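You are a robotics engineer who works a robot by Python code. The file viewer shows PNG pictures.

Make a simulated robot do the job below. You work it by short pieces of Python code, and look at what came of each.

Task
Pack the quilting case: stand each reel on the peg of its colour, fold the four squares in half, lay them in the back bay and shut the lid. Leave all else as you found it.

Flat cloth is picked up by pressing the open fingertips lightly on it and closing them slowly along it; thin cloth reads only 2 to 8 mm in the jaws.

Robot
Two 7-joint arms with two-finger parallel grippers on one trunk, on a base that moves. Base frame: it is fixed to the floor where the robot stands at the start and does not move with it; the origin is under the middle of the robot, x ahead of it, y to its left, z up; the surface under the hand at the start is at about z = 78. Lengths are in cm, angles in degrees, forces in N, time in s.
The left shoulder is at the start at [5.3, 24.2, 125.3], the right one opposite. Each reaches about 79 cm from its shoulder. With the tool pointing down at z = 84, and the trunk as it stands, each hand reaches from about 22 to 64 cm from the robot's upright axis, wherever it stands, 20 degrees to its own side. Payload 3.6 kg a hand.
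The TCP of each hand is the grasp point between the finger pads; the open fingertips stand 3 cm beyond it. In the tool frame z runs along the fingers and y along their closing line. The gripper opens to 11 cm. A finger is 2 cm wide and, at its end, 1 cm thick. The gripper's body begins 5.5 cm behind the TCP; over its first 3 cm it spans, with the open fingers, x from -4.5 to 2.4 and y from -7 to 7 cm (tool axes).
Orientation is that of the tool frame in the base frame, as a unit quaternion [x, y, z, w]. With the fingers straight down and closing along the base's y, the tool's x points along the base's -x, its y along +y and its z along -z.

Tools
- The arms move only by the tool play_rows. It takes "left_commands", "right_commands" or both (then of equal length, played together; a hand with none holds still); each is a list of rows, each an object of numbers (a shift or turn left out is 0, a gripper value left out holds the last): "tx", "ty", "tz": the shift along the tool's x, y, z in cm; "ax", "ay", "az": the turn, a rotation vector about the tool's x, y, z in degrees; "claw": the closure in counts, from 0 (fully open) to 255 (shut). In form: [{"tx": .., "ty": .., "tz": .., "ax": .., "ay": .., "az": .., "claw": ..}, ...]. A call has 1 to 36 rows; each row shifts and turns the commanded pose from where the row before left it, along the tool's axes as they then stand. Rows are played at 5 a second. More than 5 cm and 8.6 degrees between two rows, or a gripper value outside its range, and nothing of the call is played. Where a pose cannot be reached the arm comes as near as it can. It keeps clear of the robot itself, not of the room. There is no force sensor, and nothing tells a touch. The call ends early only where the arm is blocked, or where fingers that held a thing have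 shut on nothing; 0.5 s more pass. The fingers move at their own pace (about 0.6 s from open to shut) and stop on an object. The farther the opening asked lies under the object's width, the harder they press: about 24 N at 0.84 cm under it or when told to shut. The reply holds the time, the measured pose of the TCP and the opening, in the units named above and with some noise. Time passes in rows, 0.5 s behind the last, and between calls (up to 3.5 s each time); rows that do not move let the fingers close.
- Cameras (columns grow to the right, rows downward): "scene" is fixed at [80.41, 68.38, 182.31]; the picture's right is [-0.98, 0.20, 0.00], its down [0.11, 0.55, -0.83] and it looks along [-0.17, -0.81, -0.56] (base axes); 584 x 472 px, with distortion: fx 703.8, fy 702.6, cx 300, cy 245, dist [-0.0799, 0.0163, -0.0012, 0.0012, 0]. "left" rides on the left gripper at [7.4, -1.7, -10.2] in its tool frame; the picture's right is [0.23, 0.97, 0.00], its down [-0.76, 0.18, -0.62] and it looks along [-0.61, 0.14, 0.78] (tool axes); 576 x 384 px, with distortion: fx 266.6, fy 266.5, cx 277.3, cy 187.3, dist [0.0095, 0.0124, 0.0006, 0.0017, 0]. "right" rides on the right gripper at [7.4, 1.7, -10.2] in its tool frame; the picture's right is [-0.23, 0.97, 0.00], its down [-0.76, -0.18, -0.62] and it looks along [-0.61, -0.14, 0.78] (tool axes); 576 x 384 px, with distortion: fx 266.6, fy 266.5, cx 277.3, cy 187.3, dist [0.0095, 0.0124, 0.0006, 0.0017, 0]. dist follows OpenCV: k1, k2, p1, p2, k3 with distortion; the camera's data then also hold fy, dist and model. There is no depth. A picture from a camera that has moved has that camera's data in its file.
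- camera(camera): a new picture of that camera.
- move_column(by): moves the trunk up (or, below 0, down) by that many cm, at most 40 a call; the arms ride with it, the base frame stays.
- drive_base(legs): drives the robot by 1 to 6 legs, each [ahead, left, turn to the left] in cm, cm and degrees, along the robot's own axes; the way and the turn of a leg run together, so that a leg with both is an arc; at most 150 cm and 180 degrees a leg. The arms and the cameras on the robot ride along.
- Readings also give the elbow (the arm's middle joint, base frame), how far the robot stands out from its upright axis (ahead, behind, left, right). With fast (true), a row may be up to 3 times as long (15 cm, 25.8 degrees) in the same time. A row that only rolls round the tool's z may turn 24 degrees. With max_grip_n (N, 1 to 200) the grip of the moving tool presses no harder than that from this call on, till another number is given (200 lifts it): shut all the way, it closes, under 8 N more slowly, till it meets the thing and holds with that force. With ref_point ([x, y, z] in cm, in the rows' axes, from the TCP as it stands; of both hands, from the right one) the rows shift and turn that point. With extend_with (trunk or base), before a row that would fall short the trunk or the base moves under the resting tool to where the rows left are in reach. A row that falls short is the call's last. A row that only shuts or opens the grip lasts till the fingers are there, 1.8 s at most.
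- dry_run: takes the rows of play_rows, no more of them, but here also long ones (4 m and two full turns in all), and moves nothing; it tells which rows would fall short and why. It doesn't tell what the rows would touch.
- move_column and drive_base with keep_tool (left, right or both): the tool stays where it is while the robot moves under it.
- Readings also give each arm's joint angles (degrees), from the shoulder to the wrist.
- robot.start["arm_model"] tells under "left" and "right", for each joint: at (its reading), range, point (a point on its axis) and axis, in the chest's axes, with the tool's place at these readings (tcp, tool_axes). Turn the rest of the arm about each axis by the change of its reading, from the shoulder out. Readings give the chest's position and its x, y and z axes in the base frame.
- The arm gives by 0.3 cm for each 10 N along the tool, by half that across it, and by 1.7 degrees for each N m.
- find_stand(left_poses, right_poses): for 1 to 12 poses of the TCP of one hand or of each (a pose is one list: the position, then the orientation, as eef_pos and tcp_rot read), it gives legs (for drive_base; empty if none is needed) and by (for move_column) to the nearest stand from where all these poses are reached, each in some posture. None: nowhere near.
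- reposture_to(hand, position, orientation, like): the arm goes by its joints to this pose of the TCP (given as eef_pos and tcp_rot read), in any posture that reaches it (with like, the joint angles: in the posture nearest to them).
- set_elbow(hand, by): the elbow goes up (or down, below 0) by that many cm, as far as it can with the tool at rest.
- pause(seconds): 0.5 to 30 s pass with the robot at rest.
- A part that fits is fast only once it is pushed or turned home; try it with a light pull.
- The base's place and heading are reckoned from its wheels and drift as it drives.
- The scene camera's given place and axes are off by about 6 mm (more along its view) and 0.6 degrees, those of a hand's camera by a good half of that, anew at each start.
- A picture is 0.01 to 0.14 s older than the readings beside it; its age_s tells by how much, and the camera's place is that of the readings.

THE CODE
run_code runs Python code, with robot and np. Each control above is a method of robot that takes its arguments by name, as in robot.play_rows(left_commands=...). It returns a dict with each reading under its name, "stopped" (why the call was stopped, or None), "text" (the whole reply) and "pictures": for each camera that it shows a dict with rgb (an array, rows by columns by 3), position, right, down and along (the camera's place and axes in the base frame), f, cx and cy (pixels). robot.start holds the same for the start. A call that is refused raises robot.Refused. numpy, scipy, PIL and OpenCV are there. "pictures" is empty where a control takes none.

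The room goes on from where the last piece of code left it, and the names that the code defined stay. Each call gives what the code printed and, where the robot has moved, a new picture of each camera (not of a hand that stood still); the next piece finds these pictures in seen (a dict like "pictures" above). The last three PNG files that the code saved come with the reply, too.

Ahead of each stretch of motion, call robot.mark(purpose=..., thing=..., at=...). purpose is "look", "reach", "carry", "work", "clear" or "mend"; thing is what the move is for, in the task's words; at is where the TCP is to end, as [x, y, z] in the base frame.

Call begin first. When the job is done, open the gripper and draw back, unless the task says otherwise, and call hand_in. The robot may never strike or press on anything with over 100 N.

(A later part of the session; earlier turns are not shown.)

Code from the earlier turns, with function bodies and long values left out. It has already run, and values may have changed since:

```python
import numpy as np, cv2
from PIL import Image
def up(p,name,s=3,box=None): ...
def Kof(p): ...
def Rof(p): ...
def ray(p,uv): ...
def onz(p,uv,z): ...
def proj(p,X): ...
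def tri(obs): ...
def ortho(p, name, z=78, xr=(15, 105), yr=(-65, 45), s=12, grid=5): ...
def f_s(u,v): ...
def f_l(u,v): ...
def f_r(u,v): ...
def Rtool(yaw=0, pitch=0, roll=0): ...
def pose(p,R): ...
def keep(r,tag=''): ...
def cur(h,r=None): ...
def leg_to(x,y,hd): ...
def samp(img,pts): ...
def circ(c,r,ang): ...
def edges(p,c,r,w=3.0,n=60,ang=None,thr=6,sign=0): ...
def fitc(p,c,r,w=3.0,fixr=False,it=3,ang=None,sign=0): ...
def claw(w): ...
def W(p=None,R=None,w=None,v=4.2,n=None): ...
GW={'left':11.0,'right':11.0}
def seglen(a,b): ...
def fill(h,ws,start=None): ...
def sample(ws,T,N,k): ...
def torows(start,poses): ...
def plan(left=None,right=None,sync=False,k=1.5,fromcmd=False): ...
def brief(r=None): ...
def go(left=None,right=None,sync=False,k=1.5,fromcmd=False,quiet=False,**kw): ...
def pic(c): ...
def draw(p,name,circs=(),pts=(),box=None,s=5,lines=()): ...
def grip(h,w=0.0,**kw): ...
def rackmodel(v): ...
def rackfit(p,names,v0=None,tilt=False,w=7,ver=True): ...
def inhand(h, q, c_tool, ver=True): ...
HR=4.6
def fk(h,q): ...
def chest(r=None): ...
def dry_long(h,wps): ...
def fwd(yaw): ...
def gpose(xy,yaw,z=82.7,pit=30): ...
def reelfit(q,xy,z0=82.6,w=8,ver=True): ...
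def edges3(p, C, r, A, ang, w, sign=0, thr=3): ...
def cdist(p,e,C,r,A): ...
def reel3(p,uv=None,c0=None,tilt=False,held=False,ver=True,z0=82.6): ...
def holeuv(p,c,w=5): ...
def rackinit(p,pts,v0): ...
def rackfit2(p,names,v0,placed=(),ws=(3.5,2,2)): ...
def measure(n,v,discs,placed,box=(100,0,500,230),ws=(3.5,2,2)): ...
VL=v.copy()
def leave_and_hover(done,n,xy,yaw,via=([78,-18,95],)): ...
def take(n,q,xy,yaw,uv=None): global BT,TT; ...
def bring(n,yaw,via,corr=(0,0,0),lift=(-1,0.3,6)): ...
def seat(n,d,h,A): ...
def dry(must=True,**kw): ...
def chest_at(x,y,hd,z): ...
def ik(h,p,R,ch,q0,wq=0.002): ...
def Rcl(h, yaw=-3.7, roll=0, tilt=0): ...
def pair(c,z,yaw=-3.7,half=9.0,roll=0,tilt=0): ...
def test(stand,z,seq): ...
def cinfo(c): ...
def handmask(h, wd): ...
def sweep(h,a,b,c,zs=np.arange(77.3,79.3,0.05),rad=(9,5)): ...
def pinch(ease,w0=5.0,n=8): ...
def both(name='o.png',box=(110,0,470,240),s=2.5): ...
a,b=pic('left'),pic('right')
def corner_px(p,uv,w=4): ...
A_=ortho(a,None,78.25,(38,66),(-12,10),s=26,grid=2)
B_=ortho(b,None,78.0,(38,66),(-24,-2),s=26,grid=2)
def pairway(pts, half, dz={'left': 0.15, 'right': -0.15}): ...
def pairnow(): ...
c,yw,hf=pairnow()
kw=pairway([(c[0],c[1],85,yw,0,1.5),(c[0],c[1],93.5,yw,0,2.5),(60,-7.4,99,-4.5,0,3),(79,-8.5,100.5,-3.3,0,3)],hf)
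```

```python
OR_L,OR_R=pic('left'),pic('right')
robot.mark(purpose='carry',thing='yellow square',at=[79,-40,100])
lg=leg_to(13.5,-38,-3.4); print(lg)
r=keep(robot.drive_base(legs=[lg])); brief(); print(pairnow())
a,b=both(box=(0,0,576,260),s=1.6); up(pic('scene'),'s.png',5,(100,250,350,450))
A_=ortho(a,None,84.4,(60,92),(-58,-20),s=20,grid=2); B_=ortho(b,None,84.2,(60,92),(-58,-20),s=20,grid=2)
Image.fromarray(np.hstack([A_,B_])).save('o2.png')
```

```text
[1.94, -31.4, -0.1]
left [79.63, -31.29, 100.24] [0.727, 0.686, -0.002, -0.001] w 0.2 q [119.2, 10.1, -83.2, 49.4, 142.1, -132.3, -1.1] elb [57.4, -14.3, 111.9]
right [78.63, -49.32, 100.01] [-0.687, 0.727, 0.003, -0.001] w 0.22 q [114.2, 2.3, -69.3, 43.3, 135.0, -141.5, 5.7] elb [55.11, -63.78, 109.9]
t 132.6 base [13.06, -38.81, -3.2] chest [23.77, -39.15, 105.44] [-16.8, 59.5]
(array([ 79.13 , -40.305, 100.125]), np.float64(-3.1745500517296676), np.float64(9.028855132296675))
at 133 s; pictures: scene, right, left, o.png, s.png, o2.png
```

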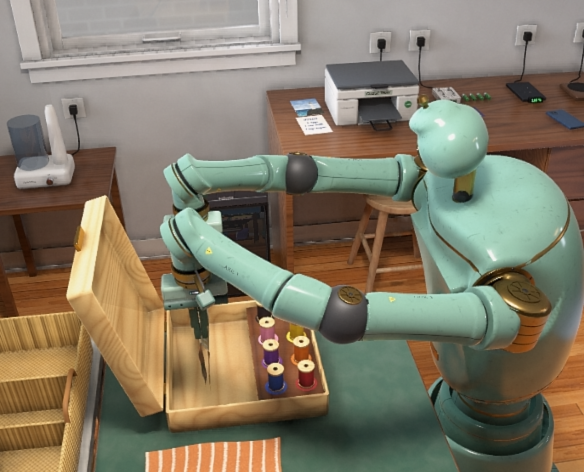

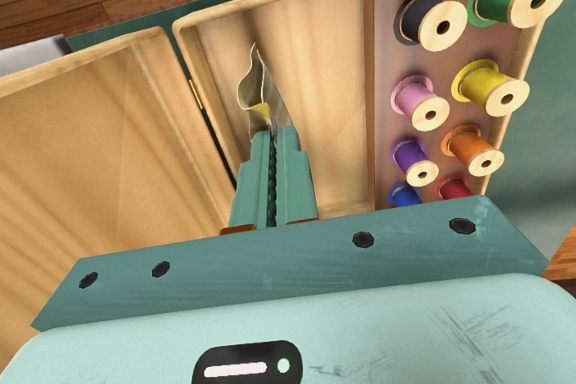

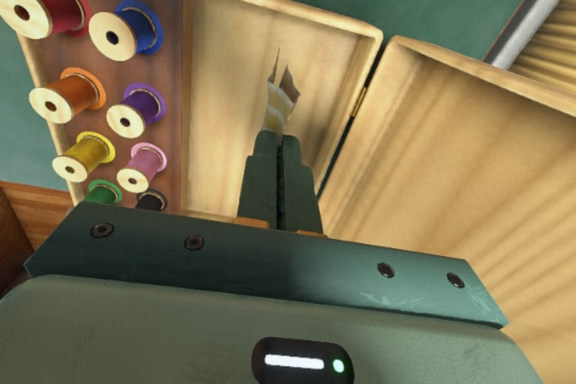

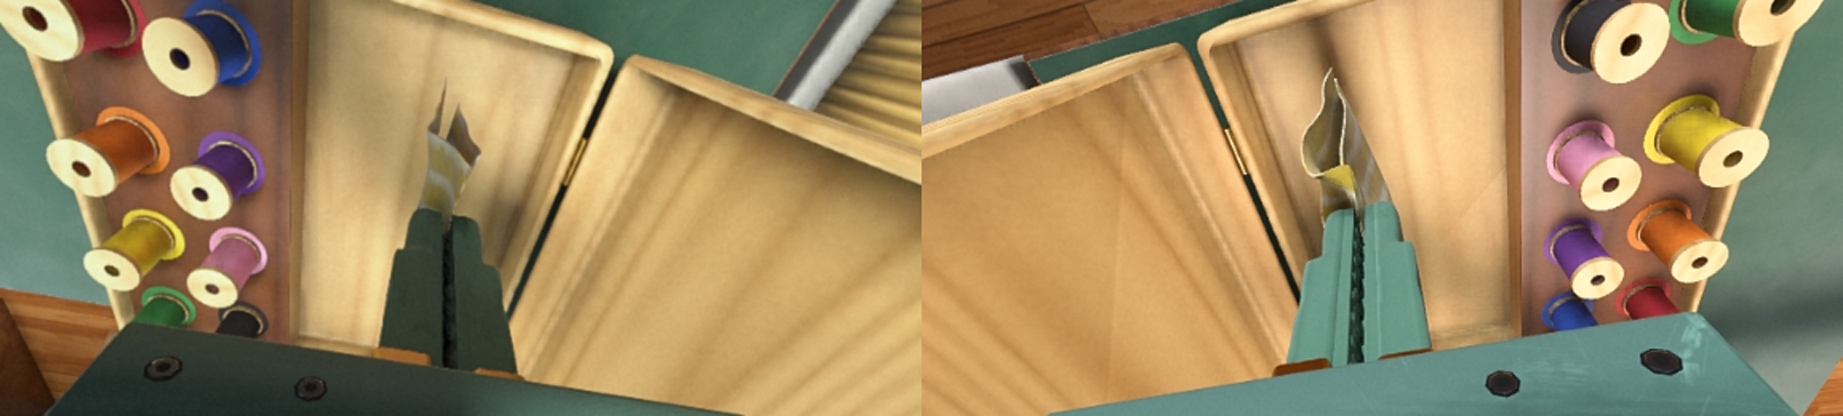

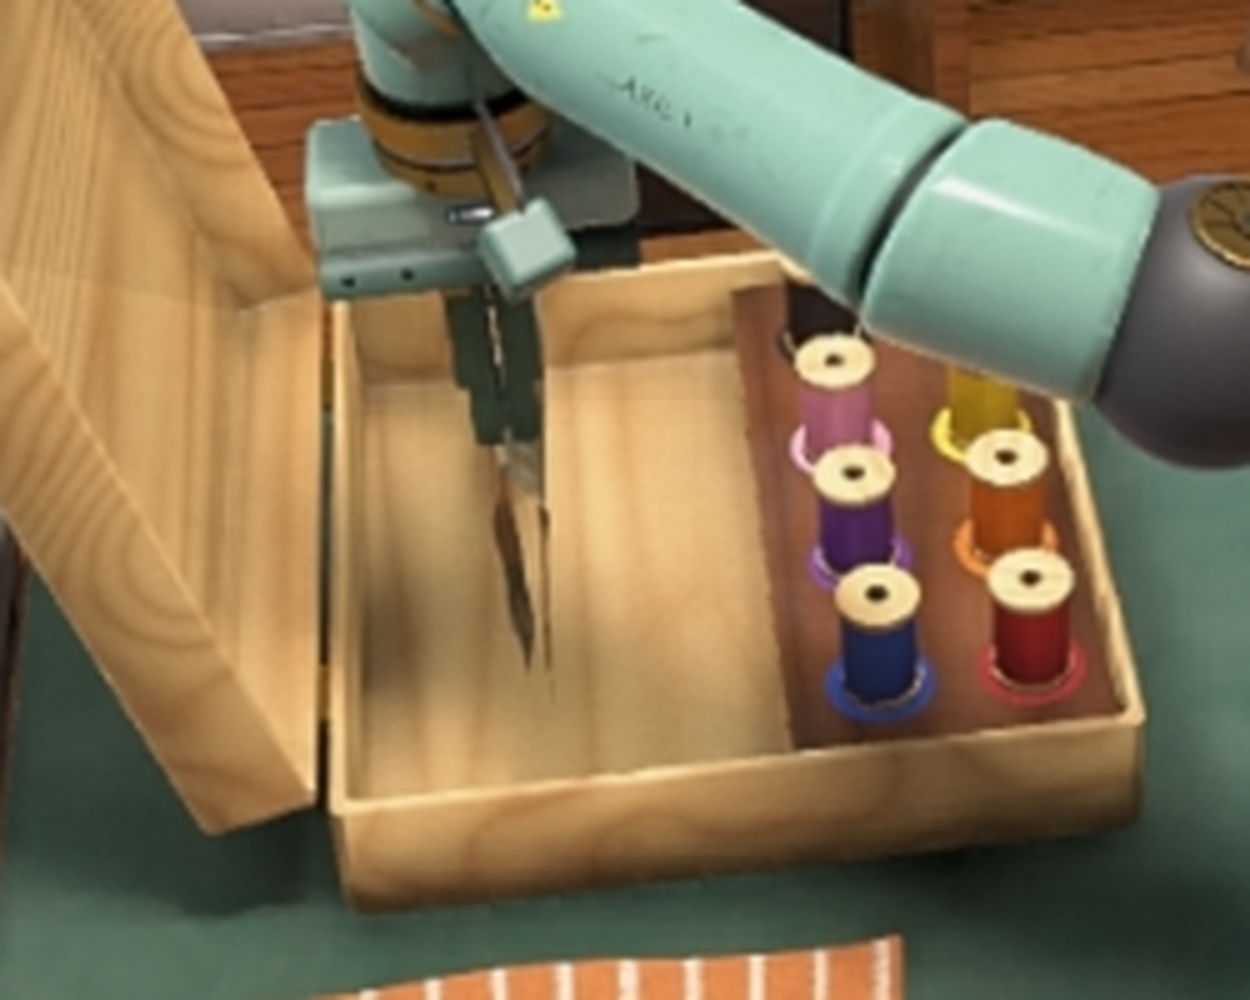

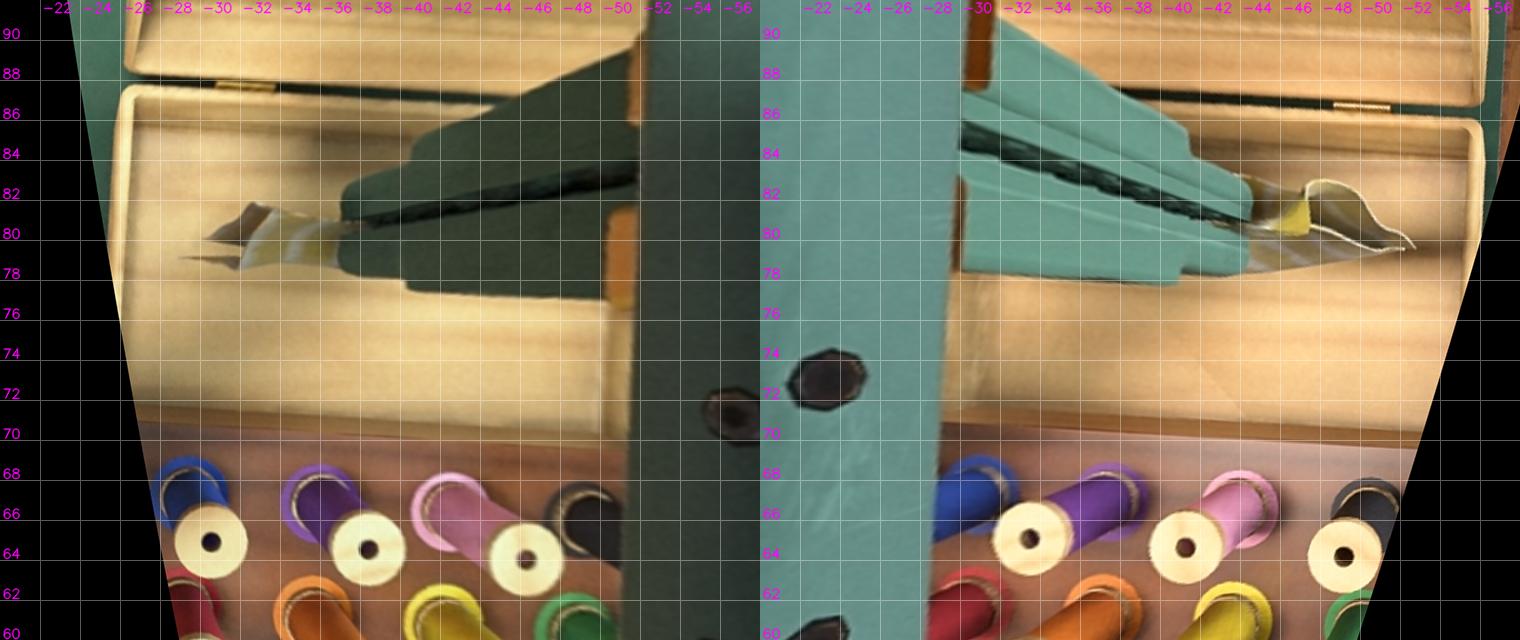

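```python
vl=rackinit(a,[('blue',HR,(111,36)),('orange',HR,(51,105)),('purple',HR,(125,121)),('yellow',HR,(72,168)),('pink',HR,(133,181)),('red',HR,(22,9))],VL)
vl,Ml,Al=rackfit2(a,['blue','orange','purple','yellow','pink'],vl,placed=['blue','orange','purple','yellow','pink'])
vr=rackinit(b,[('black',HR,(443,27)),('pink',HR,(431,115)),('yellow',HR,(507,99)),('purple',HR,(422,174)),('orange',HR,(486,163))],VL)
vr,Mr,Ar=rackfit2(b,['black','orange','purple','yellow','pink'],vr,placed=['black','orange','purple','yellow','pink'])
def inrack(p,v,uv,h):
    A=rackmodel(v)[1]; d=A.T@ray(p,uv)[0]; o=A.T@(p['position']-v[:3]); return (o+d*(h-o[2])/d[2]).round(2)
up(a,'l.png',5,(150,0,450,240)); up(b,'r.png',5,(130,0,430,240))
print('rim inner corner L',inrack(a,vl,(376,37),1.4),'R',inrack(b,vr,(181,29),1.4))
print('rack edge',inrack(a,vl,(182,120),0),inrack(b,vr,(374,120),0))
for h in(-3.6,-4,-4.4): print(h,'floor at rack',inrack(a,vl,(190,120),h),inrack(b,vr,(366,120),h),'far wall floor',inrack(a,vl,(200,209),h),inrack(b,vr,(350,204),h))
s_=pic('scene')
print('cloth corners',tri([(a,(279,48)),(s_,(100+553/5-.5,250+705/5-.5))]),tri([(a,(287,64)),(s_,(100+529/5-.5,250+672/5-.5))]))
```

```text
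init [ 63.32 -39.6   83.36] [-3.49  0.07 -0.45] 1.8
rack [ 63.22 -39.72  83.27] [-3.62 -0.03 -0.39] inl 368 / 391 rms 0.19
init [ 63.44 -39.91  83.2 ] [-2.78 -0.27  0.25] 1.1
rack [ 63.34 -39.75  82.92] [-3.1  -0.38  0.67] inl 354 / 386 rms 0.27
rim inner corner L [22.98 14.55  1.4 ] R [ 22.8 -14.5   1.4]
rack edge [6.73 2.35 0.  ] [ 6.6  -1.53  0.  ]
-3.6 floor at rack [ 6.69  0.68 -3.6 ] [ 6.61  0.21 -3.6 ] far wall floor [  8.72 -14.14  -3.6 ] [ 9.42 14.18 -3.6 ]
-4 floor at rack [ 6.59  0.47 -4.  ] [ 6.51  0.43 -4.  ] far wall floor [  8.65 -14.54  -4.  ] [ 9.36 14.58 -4.  ]
-4.4 floor at rack [ 6.49  0.26 -4.4 ] [ 6.42  0.64 -4.4 ] far wall floor [  8.58 -14.95  -4.4 ] [ 9.3  14.98 -4.4 ]
cloth corners (array([ 78.61, -29.03,  83.45]), [0.59, 0.59]) (array([ 79.44, -29.94,  84.56]), [0.66, 0.66])
at 133 s; pictures: l.png, r.png
```

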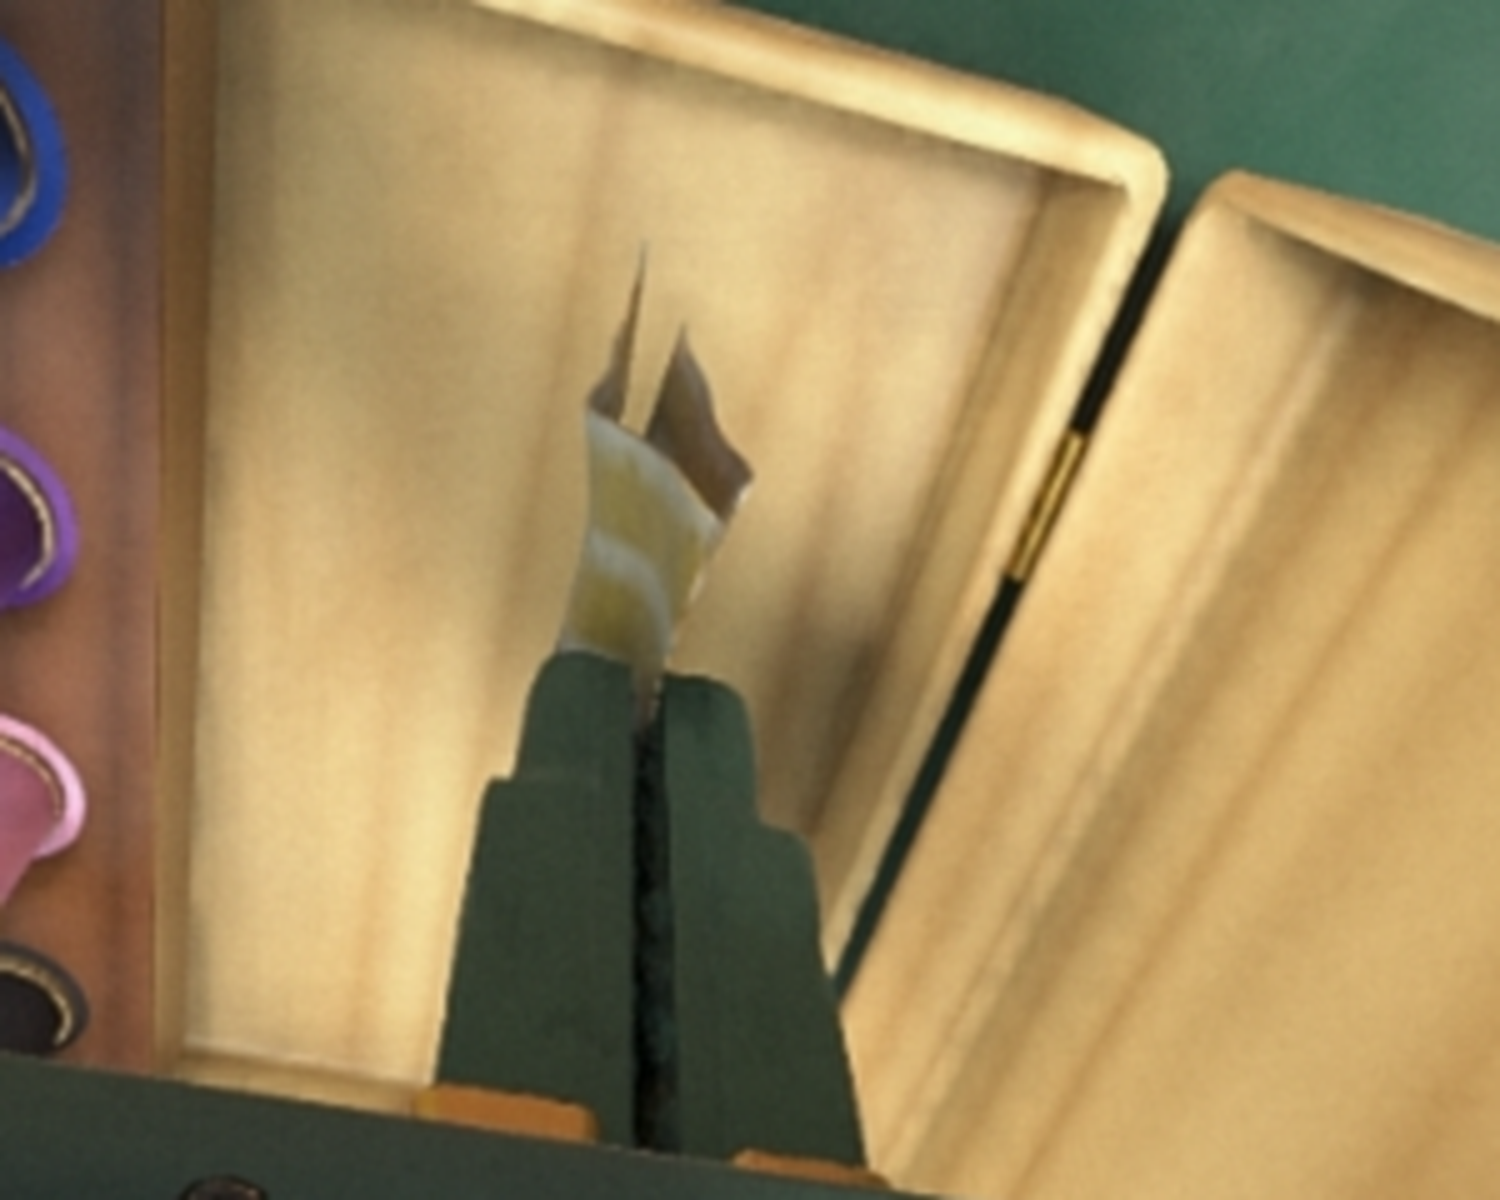

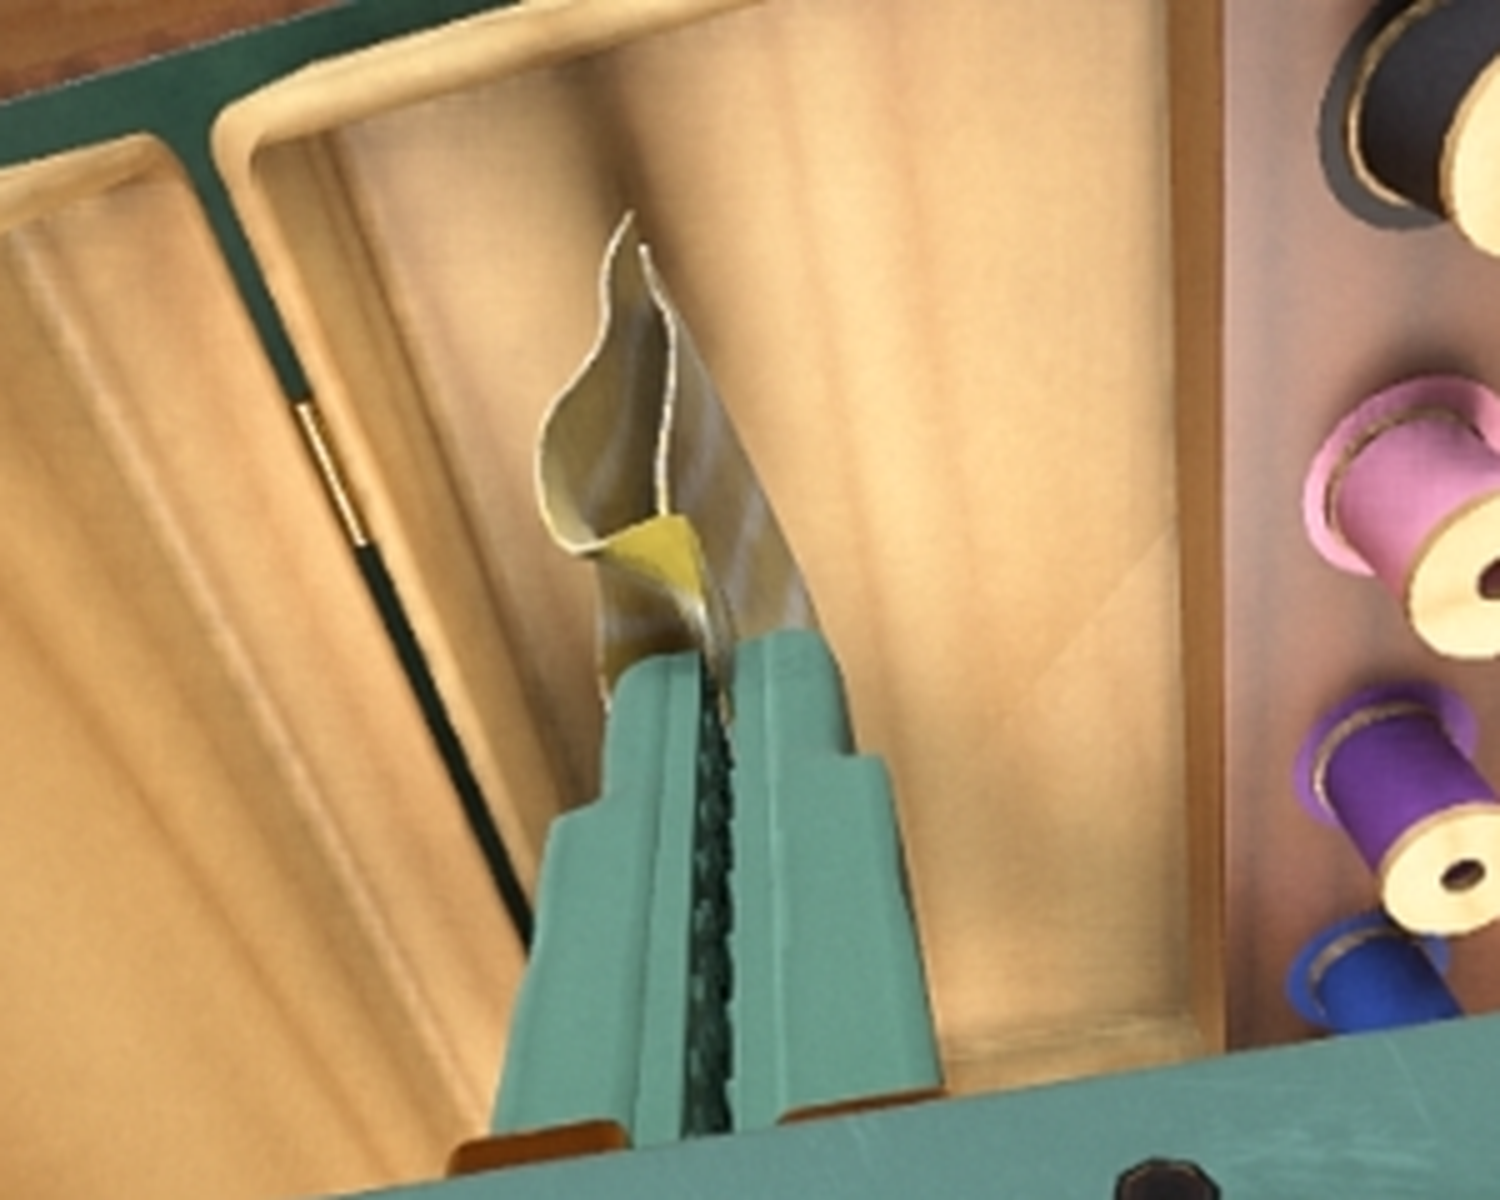

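```python
def layway(vl,vr,pts,half,v0=0.0):
    # pts: (u, height of the tips over the bay floor, tilt, speed[, opening])
    o=(vl[:2]+vr[:2])/2; yaw=np.degrees((vl[3]+vr[3])/2); out={'left':[],'right':[]}
    for h,v,s in(('left',vl,1),('right',vr,-1)):
        A=rackmodel(np.r_[v[:4],0.5*v[4:]])[1]
        for t in pts:
            z=(v[:3]+A@np.array([t[0],s*half,-4.0+t[1]]))[2]
            tip=np.r_[o,z]+t[0]*fwd(yaw)+(v0+s*half)*fwd(yaw+90); R=Rcl(h,yaw,0,t[2])
            out[h].append(W(tip-R.apply([0,0,3]),R,t[4] if len(t)>4 else None,v=t[3]))
    return out
c,yw,hf=pairnow()
kw=layway(vl,vr,[(21.3,16,12,2),(21.8,13.6,12,1.5),(19.2,11.7,9,1.2),(14,6.6,0,1.4),(9.0,1.1,-10,1.4)],hf,-0.1)
dry(sync=True,**kw)
robot.mark(purpose='carry',thing='yellow square',at=list((kw['left'][-1]['p']+kw['right'][-1]['p'])/2))
go(sync=True,k=1.5,**kw); brief()
both(box=(60,0,520,260),s=2); up(pic('scene'),'s.png',7,(150,280,320,440))
```

```text
19 rows: every row is in reach
left err [-0.01 -0.04  0.01] 0.12 w 0.2
right err [-0.08 -0.01  0.  ] 0.37 w 0.22
left [73.29, -31.42, 83.37] [0.725, 0.683, -0.059, -0.063] w 0.2 q [101.6, 18.7, -86.2, 70.7, 132.6, -118.8, 2.3] elb [57.62, -9.71, 102.3]
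right [72.17, -49.41, 82.96] [-0.683, 0.725, 0.065, -0.057] w 0.22 q [94.5, 13.1, -74.2, 67.9, 128.3, -128.9, 10.1] elb [54.4, -69.5, 99.03]
t 137.3 base [13.06, -38.77, -3.2] chest [23.71, -39.24, 105.46] [-16.8, 59.5]
at 137 s; pictures: scene, right, left, o.png, s.png
```

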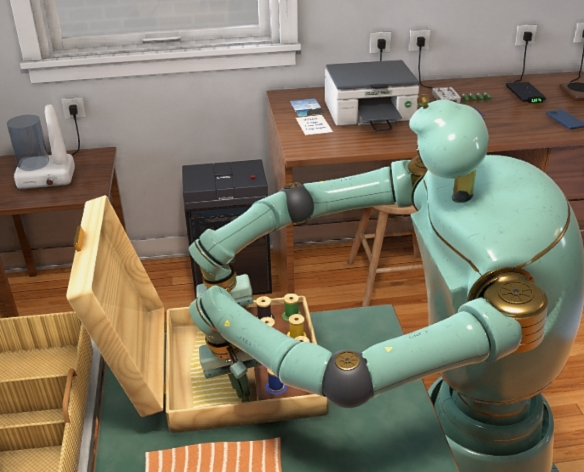

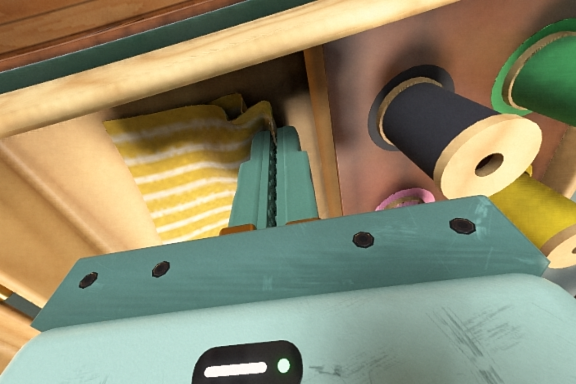

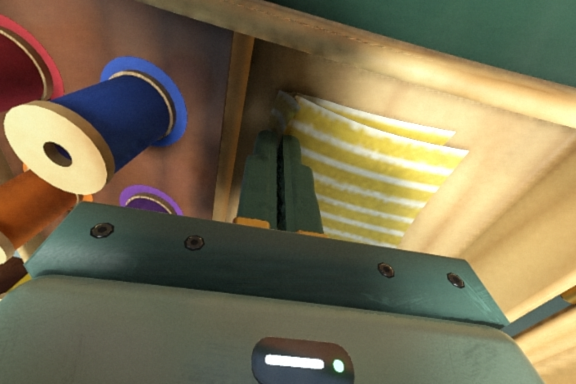

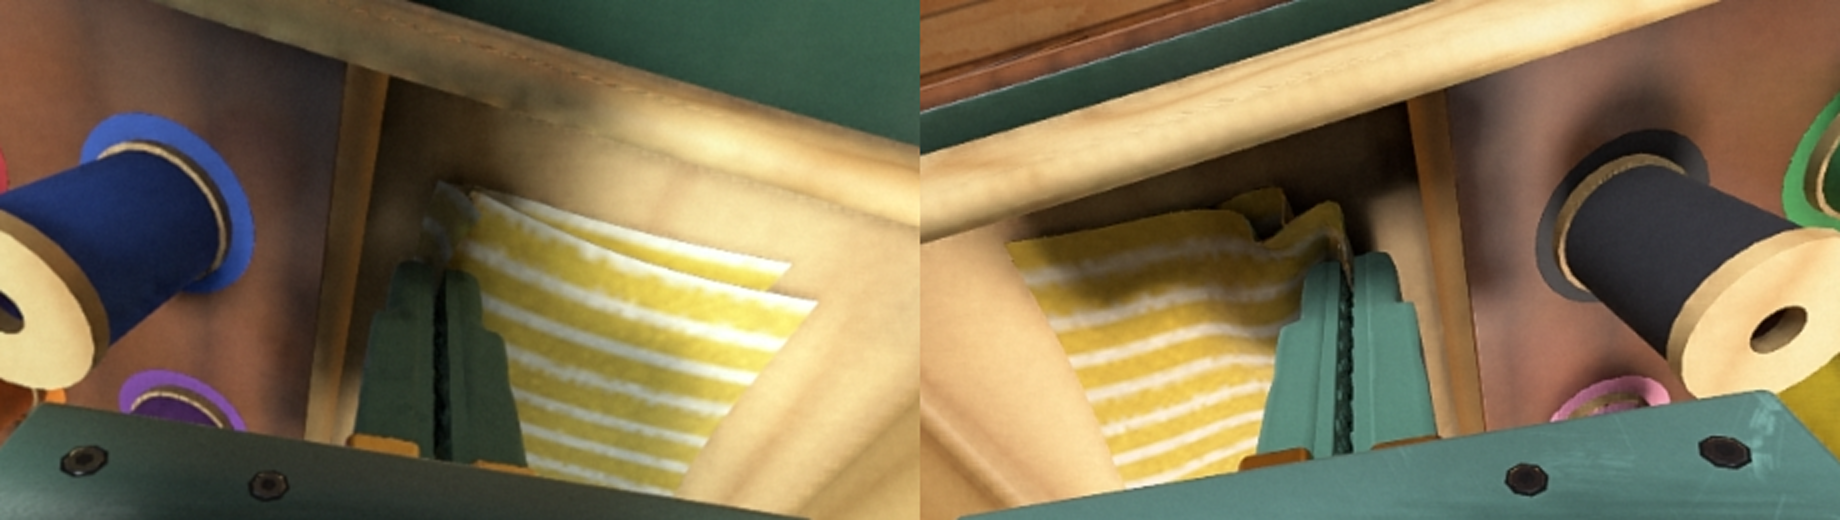

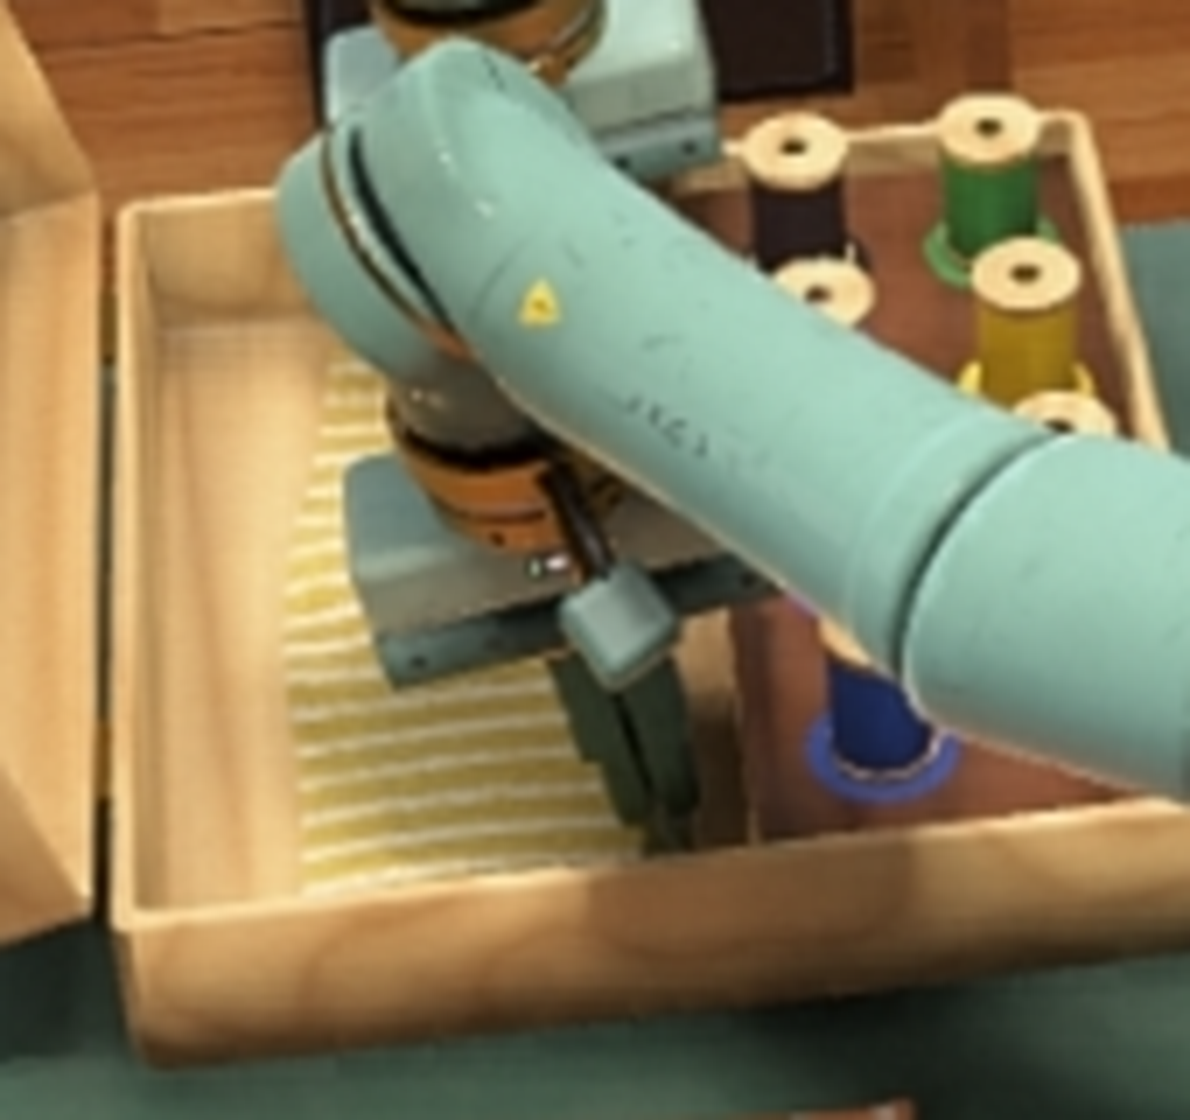

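```python
a,b=pic('left'),pic('right')
for uv in[(468,151),(455,132),(402,246),(278,90)]: print('L',inrack(a,vl,uv,-3.8))
for uv in[(104,122),(162,244),(240,94),(269,101)]: print('R',inrack(b,vr,uv,-3.8))
print('rack edge',inrack(a,vl,(226,100),0),inrack(b,vr,(330,100),0))
def rorth(p,v,h,name=None,s=24,ur=(4,25),vr_=(-16,16),gain=1.0):
    A=rackmodel(v)[1]; us=np.arange(ur[1],ur[0],-1/s); vs=np.arange(vr_[1],vr_[0],-1/s); U,V=np.meshgrid(us,vs,indexing='ij')
    X=v[:3]+np.c_[U.ravel(),V.ravel(),np.full(U.size,h)]@A.T; uv=proj(p,X).astype(np.float32)
    im=cv2.remap(p['rgb'],uv[:,0].reshape(U.shape),uv[:,1].reshape(U.shape),cv2.INTER_CUBIC)
    im=np.ascontiguousarray((255*(im/255.)**(1/gain)).astype(np.uint8)); ov=im.copy()
    for u in range(int(ur[0]),int(ur[1])+1,2): cv2.line(ov,(0,int((ur[1]-u)*s)),(im.shape[1],int((ur[1]-u)*s)),(255,255,255),1); cv2.putText(im,str(u),(2,int((ur[1]-u)*s)),0,.45,(255,0,255),1)
    for w in range(int(vr_[0]),int(vr_[1])+1,2): cv2.line(ov,(int((vr_[1]-w)*s),0),(int((vr_[1]-w)*s),im.shape[0]),(255,255,255),1); cv2.putText(im,str(w),(int((vr_[1]-w)*s),12),0,.45,(255,0,255),1)
    return cv2.addWeighted(ov,0.25,im,0.75,0)
Image.fromarray(np.hstack([rorth(a,vl,-3.8,vr_=(0,16),s=40,gain=1.5),rorth(b,vr,-3.8,vr_=(-16,0),s=40,gain=1.5)])).save('o.png')
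```

```text
L [18.66 11.48 -3.8 ]
L [17.46 12.22 -3.8 ]
L [19.2   3.74 -3.8 ]
L [ 8.17 11.7  -3.8 ]
R [ 17.2  -12.86  -3.8 ]
R [18.98 -3.54 -3.8 ]
R [ 10.12 -12.26  -3.8 ]
R [  8.74 -11.46  -3.8 ]
rack edge [ 6.58 11.94  0.  ] [  6.48 -12.19   0.  ]
at 137 s; pictures: o.png
```

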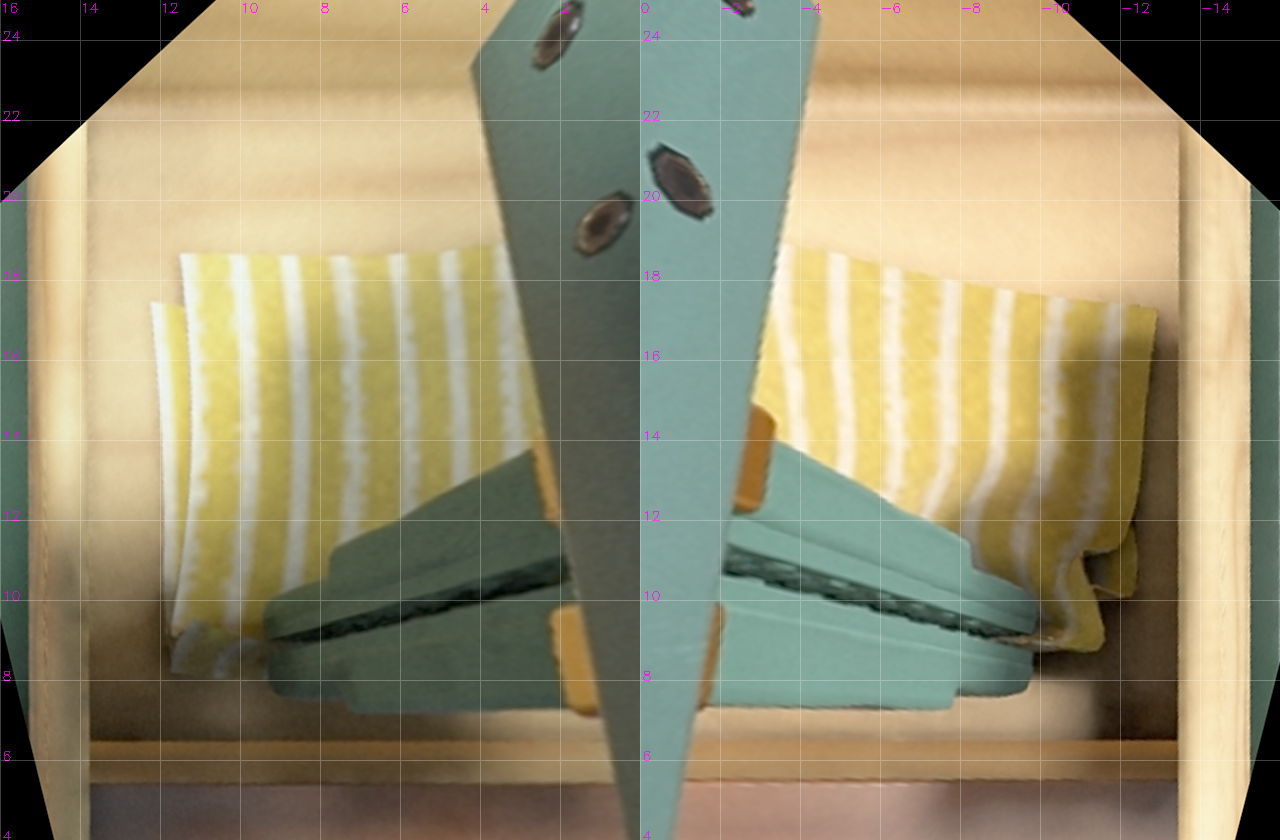

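```python
kw=layway(vl,vr,[(16.5,10.5,4,2.5),(20.5,13.2,10,2),(22.1,12.9,12,1.2)],hf,0.1)
dry(sync=True,**kw)
robot.mark(purpose='mend',thing='yellow square',at=list((kw['left'][-1]['p']+kw['right'][-1]['p'])/2))
go(sync=True,k=1.5,**kw)
a,b=both(box=(160,0,400,200),s=3.5); up(pic('scene'),'s.png',7,(130,280,300,440))
```

```text
10 rows: every row is in reach
left err [-0.02 -0.03  0.04] 0.29 w 0.2
right err [0.12 0.07 0.03] 0.48 w 0.22
at 141 s; pictures: scene, right, left, o.png, s.png
```

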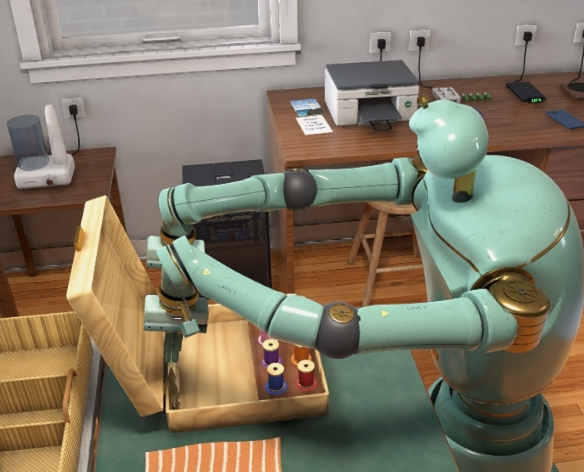

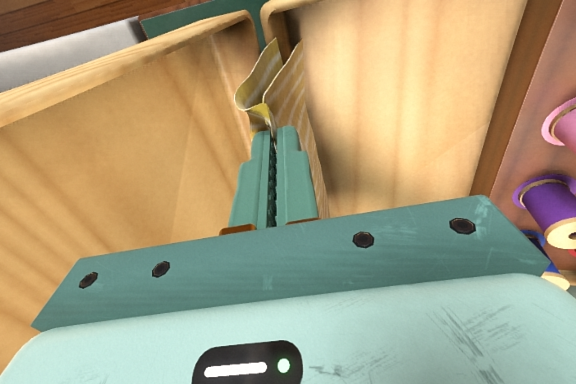

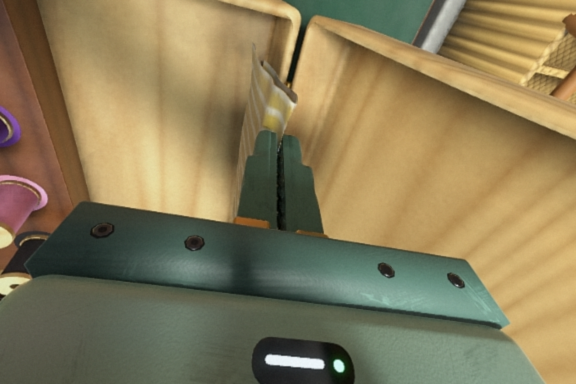

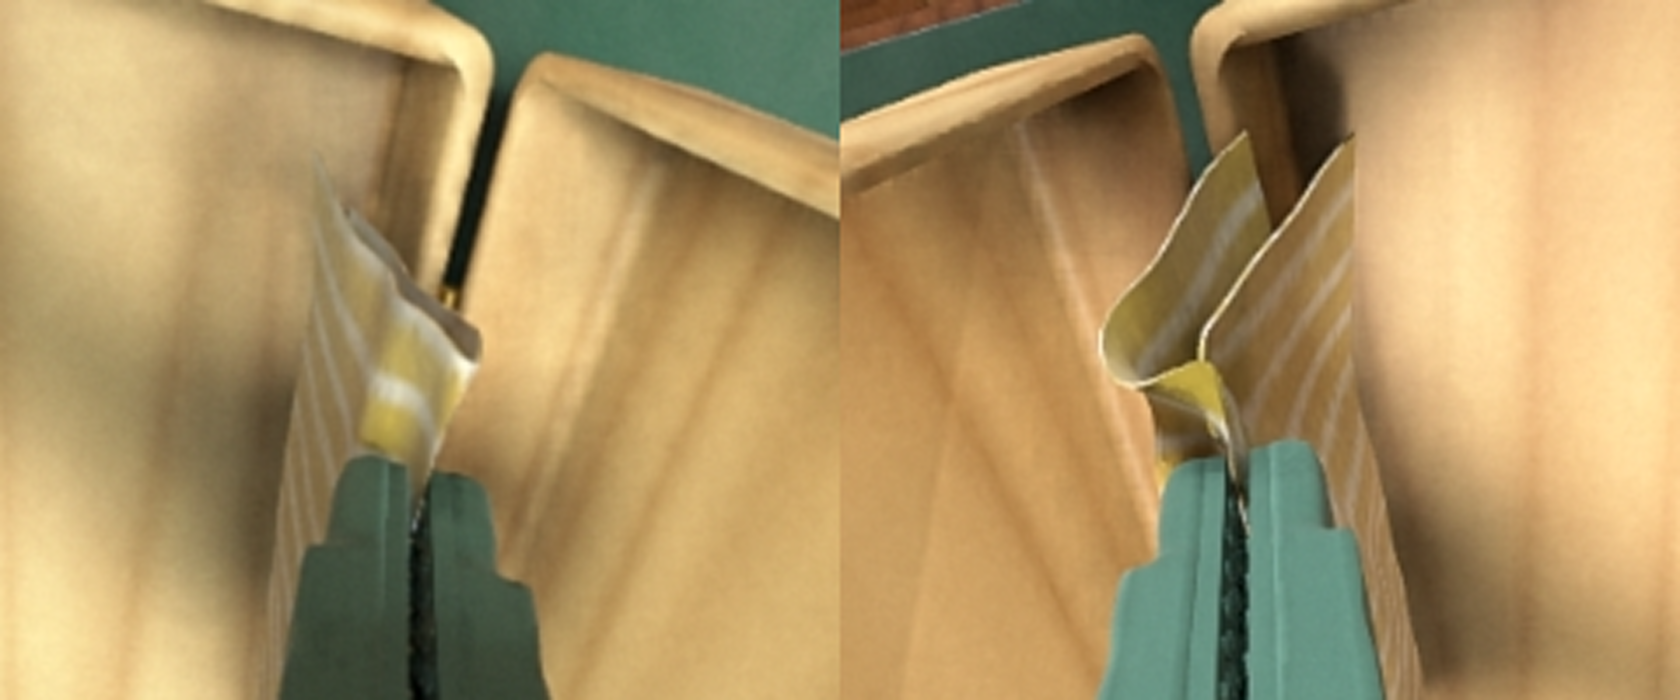

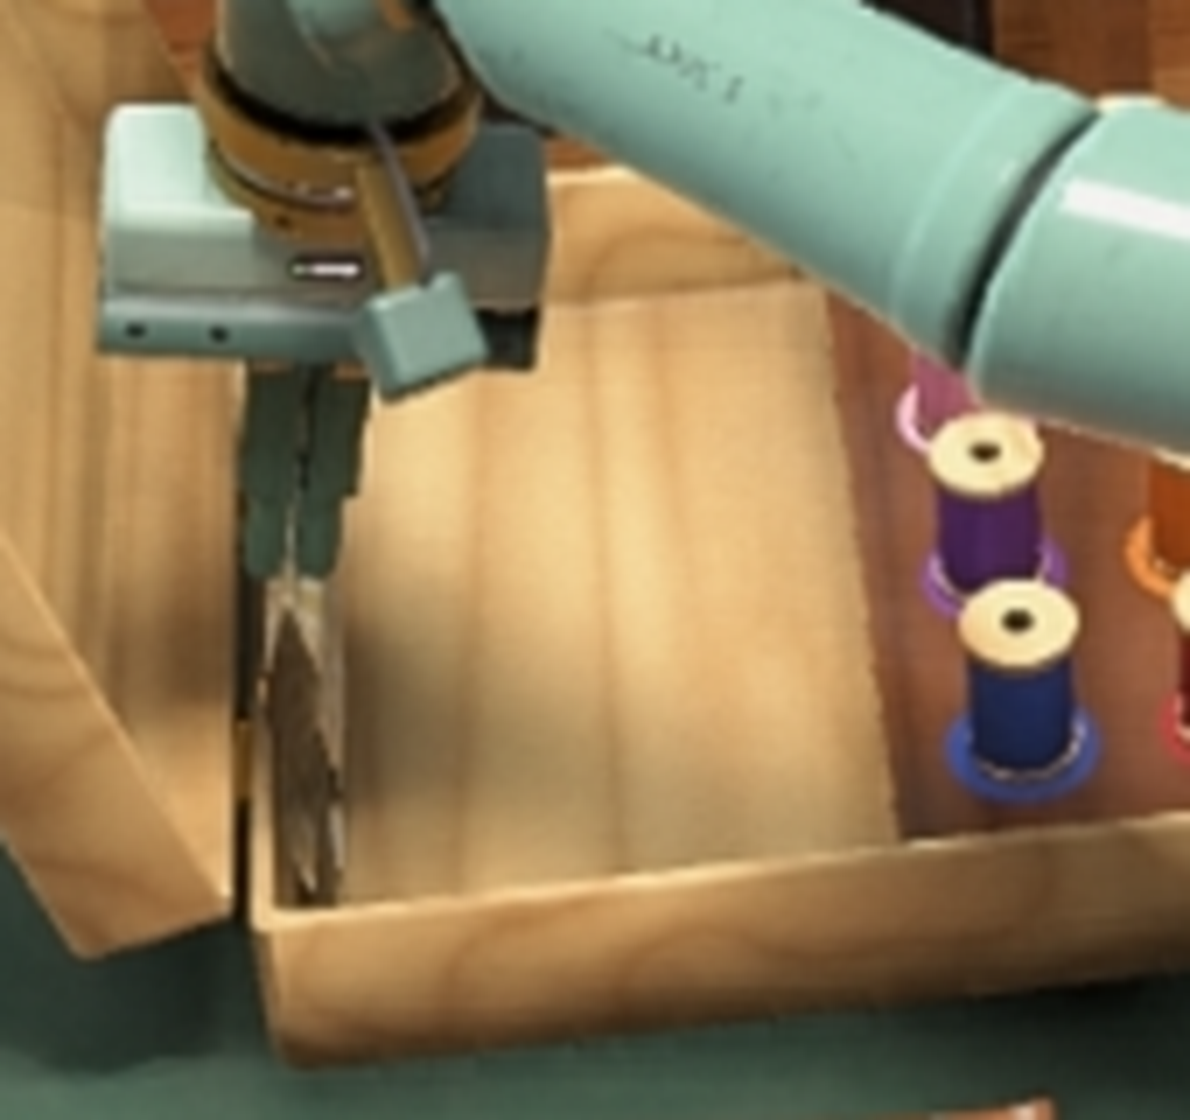

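```python
for h,p_,v,uvs in(('left',a,vl,[(251,42),(259,59)]),('right',b,vr,[(276,37),(302,40)])):
    P,R=cur(h); A=rackmodel(v)[1]; print(h,'tip',(A.T@(P+R.apply([0,0,3])-v[:3])).round(2))
    for uv in uvs: print('  ',[inrack(p_,v,uv,z).tolist() for z in(-4,-3,-2)])
kw=layway(vl,vr,[(21.7,12.2,11,0.9),(19.6,10.3,9,1.1),(14,5.3,0,1.4),(8.8,1.0,-12,1.4)],hf,0.1)
dry(sync=True,**kw)
robot.mark(purpose='carry',thing='yellow square',at=list((kw['left'][-1]['p']+kw['right'][-1]['p'])/2))
go(sync=True,k=1.0,**kw)
a,b=pic('left'),pic('right')
Image.fromarray(np.hstack([rorth(a,vl,-3.8,vr_=(0,16),s=40,gain=1.5),rorth(b,vr,-3.8,vr_=(-16,0),s=40,gain=1.5)])).save('o.png')
```

```text
left tip [22.17  9.18  8.87]
   [[21.78, 11.65, -4.0], [21.62, 11.84, -3.0], [21.46, 12.04, -2.0]]
   [[22.72, 10.45, -4.0], [22.52, 10.69, -3.0], [22.33, 10.93, -2.0]]
right tip [22.   -9.01  9.02]
   [[24.36, -12.23, -4.0], [24.09, -12.4, -3.0], [23.83, -12.57, -2.0]]
   [[22.16, -11.57, -4.0], [21.98, -11.77, -3.0], [21.8, -11.96, -2.0]]
15 rows: every row is in reach
left err [-0.03  0.09 -0.05] 0.43 w 0.2
right err [-0.04  0.13  0.  ] 0.39 w 0.22
at 144 s; pictures: scene, right, left, o.png
```

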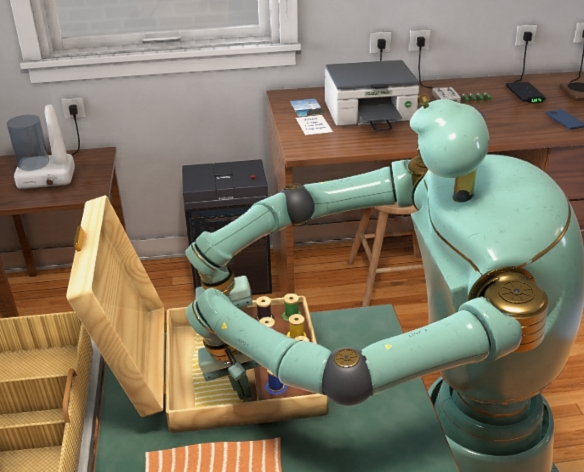

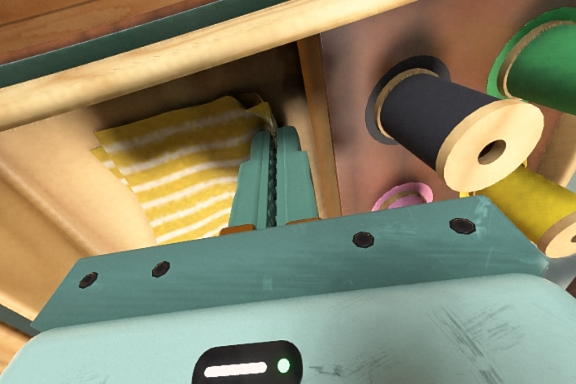

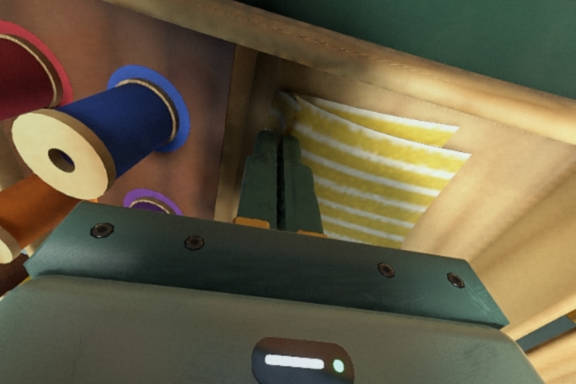

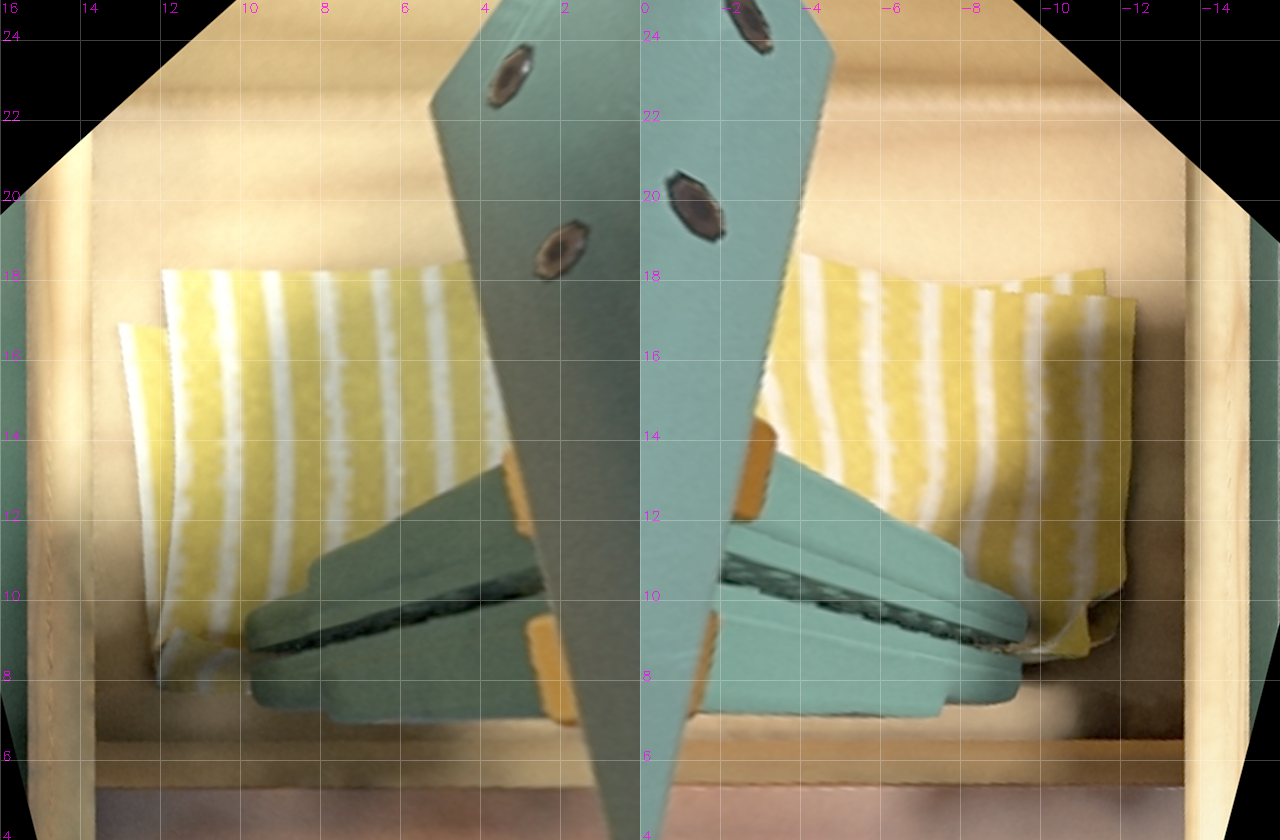

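```python
robot.mark(purpose='clear',thing='yellow square',at=[73,-40,92])
kw=layway(vl,vr,[(10.2,3.0,17,1.0)],hf,0.1)
dry(sync=True,**kw); go(sync=True,k=1.0,**kw)
a1,b1=both('o1.png',box=(120,20,480,240),s=2.5)
grip('both',2.0)
a2,b2=both('o2.png',box=(120,20,480,240),s=2.5)
kw=layway(vl,vr,[(9.6,5.5,15,1.5),(11,11,5,3)],hf,0.1)
go(sync=True,k=1.0,**kw)
a,b=pic('left'),pic('right')
Image.fromarray(np.hstack([rorth(a,vl,-3.8,vr_=(-4,16),s=40,gain=1.5),rorth(b,vr,-3.8,vr_=(-16,4),s=40,gain=1.5)])).save('o.png')
```

```text
6 rows: every row is in reach
left err [-0.04 -0.01 -0.01] 0.63 w 0.2
right err [ 0.09 -0.04 -0.1 ] 0.41 w 0.22
left opening 2.0 [73.14, -31.1, 85.23]
right opening 2.02 [72.14, -49.28, 84.68]
left err [-0.06 -0.02 -0.04] 0.4 w 2.0
right err [-0.02 -0.    0.03] 0.12 w 2.02
at 148 s; pictures: scene, right, left, o1.png, o2.png, o.png
```

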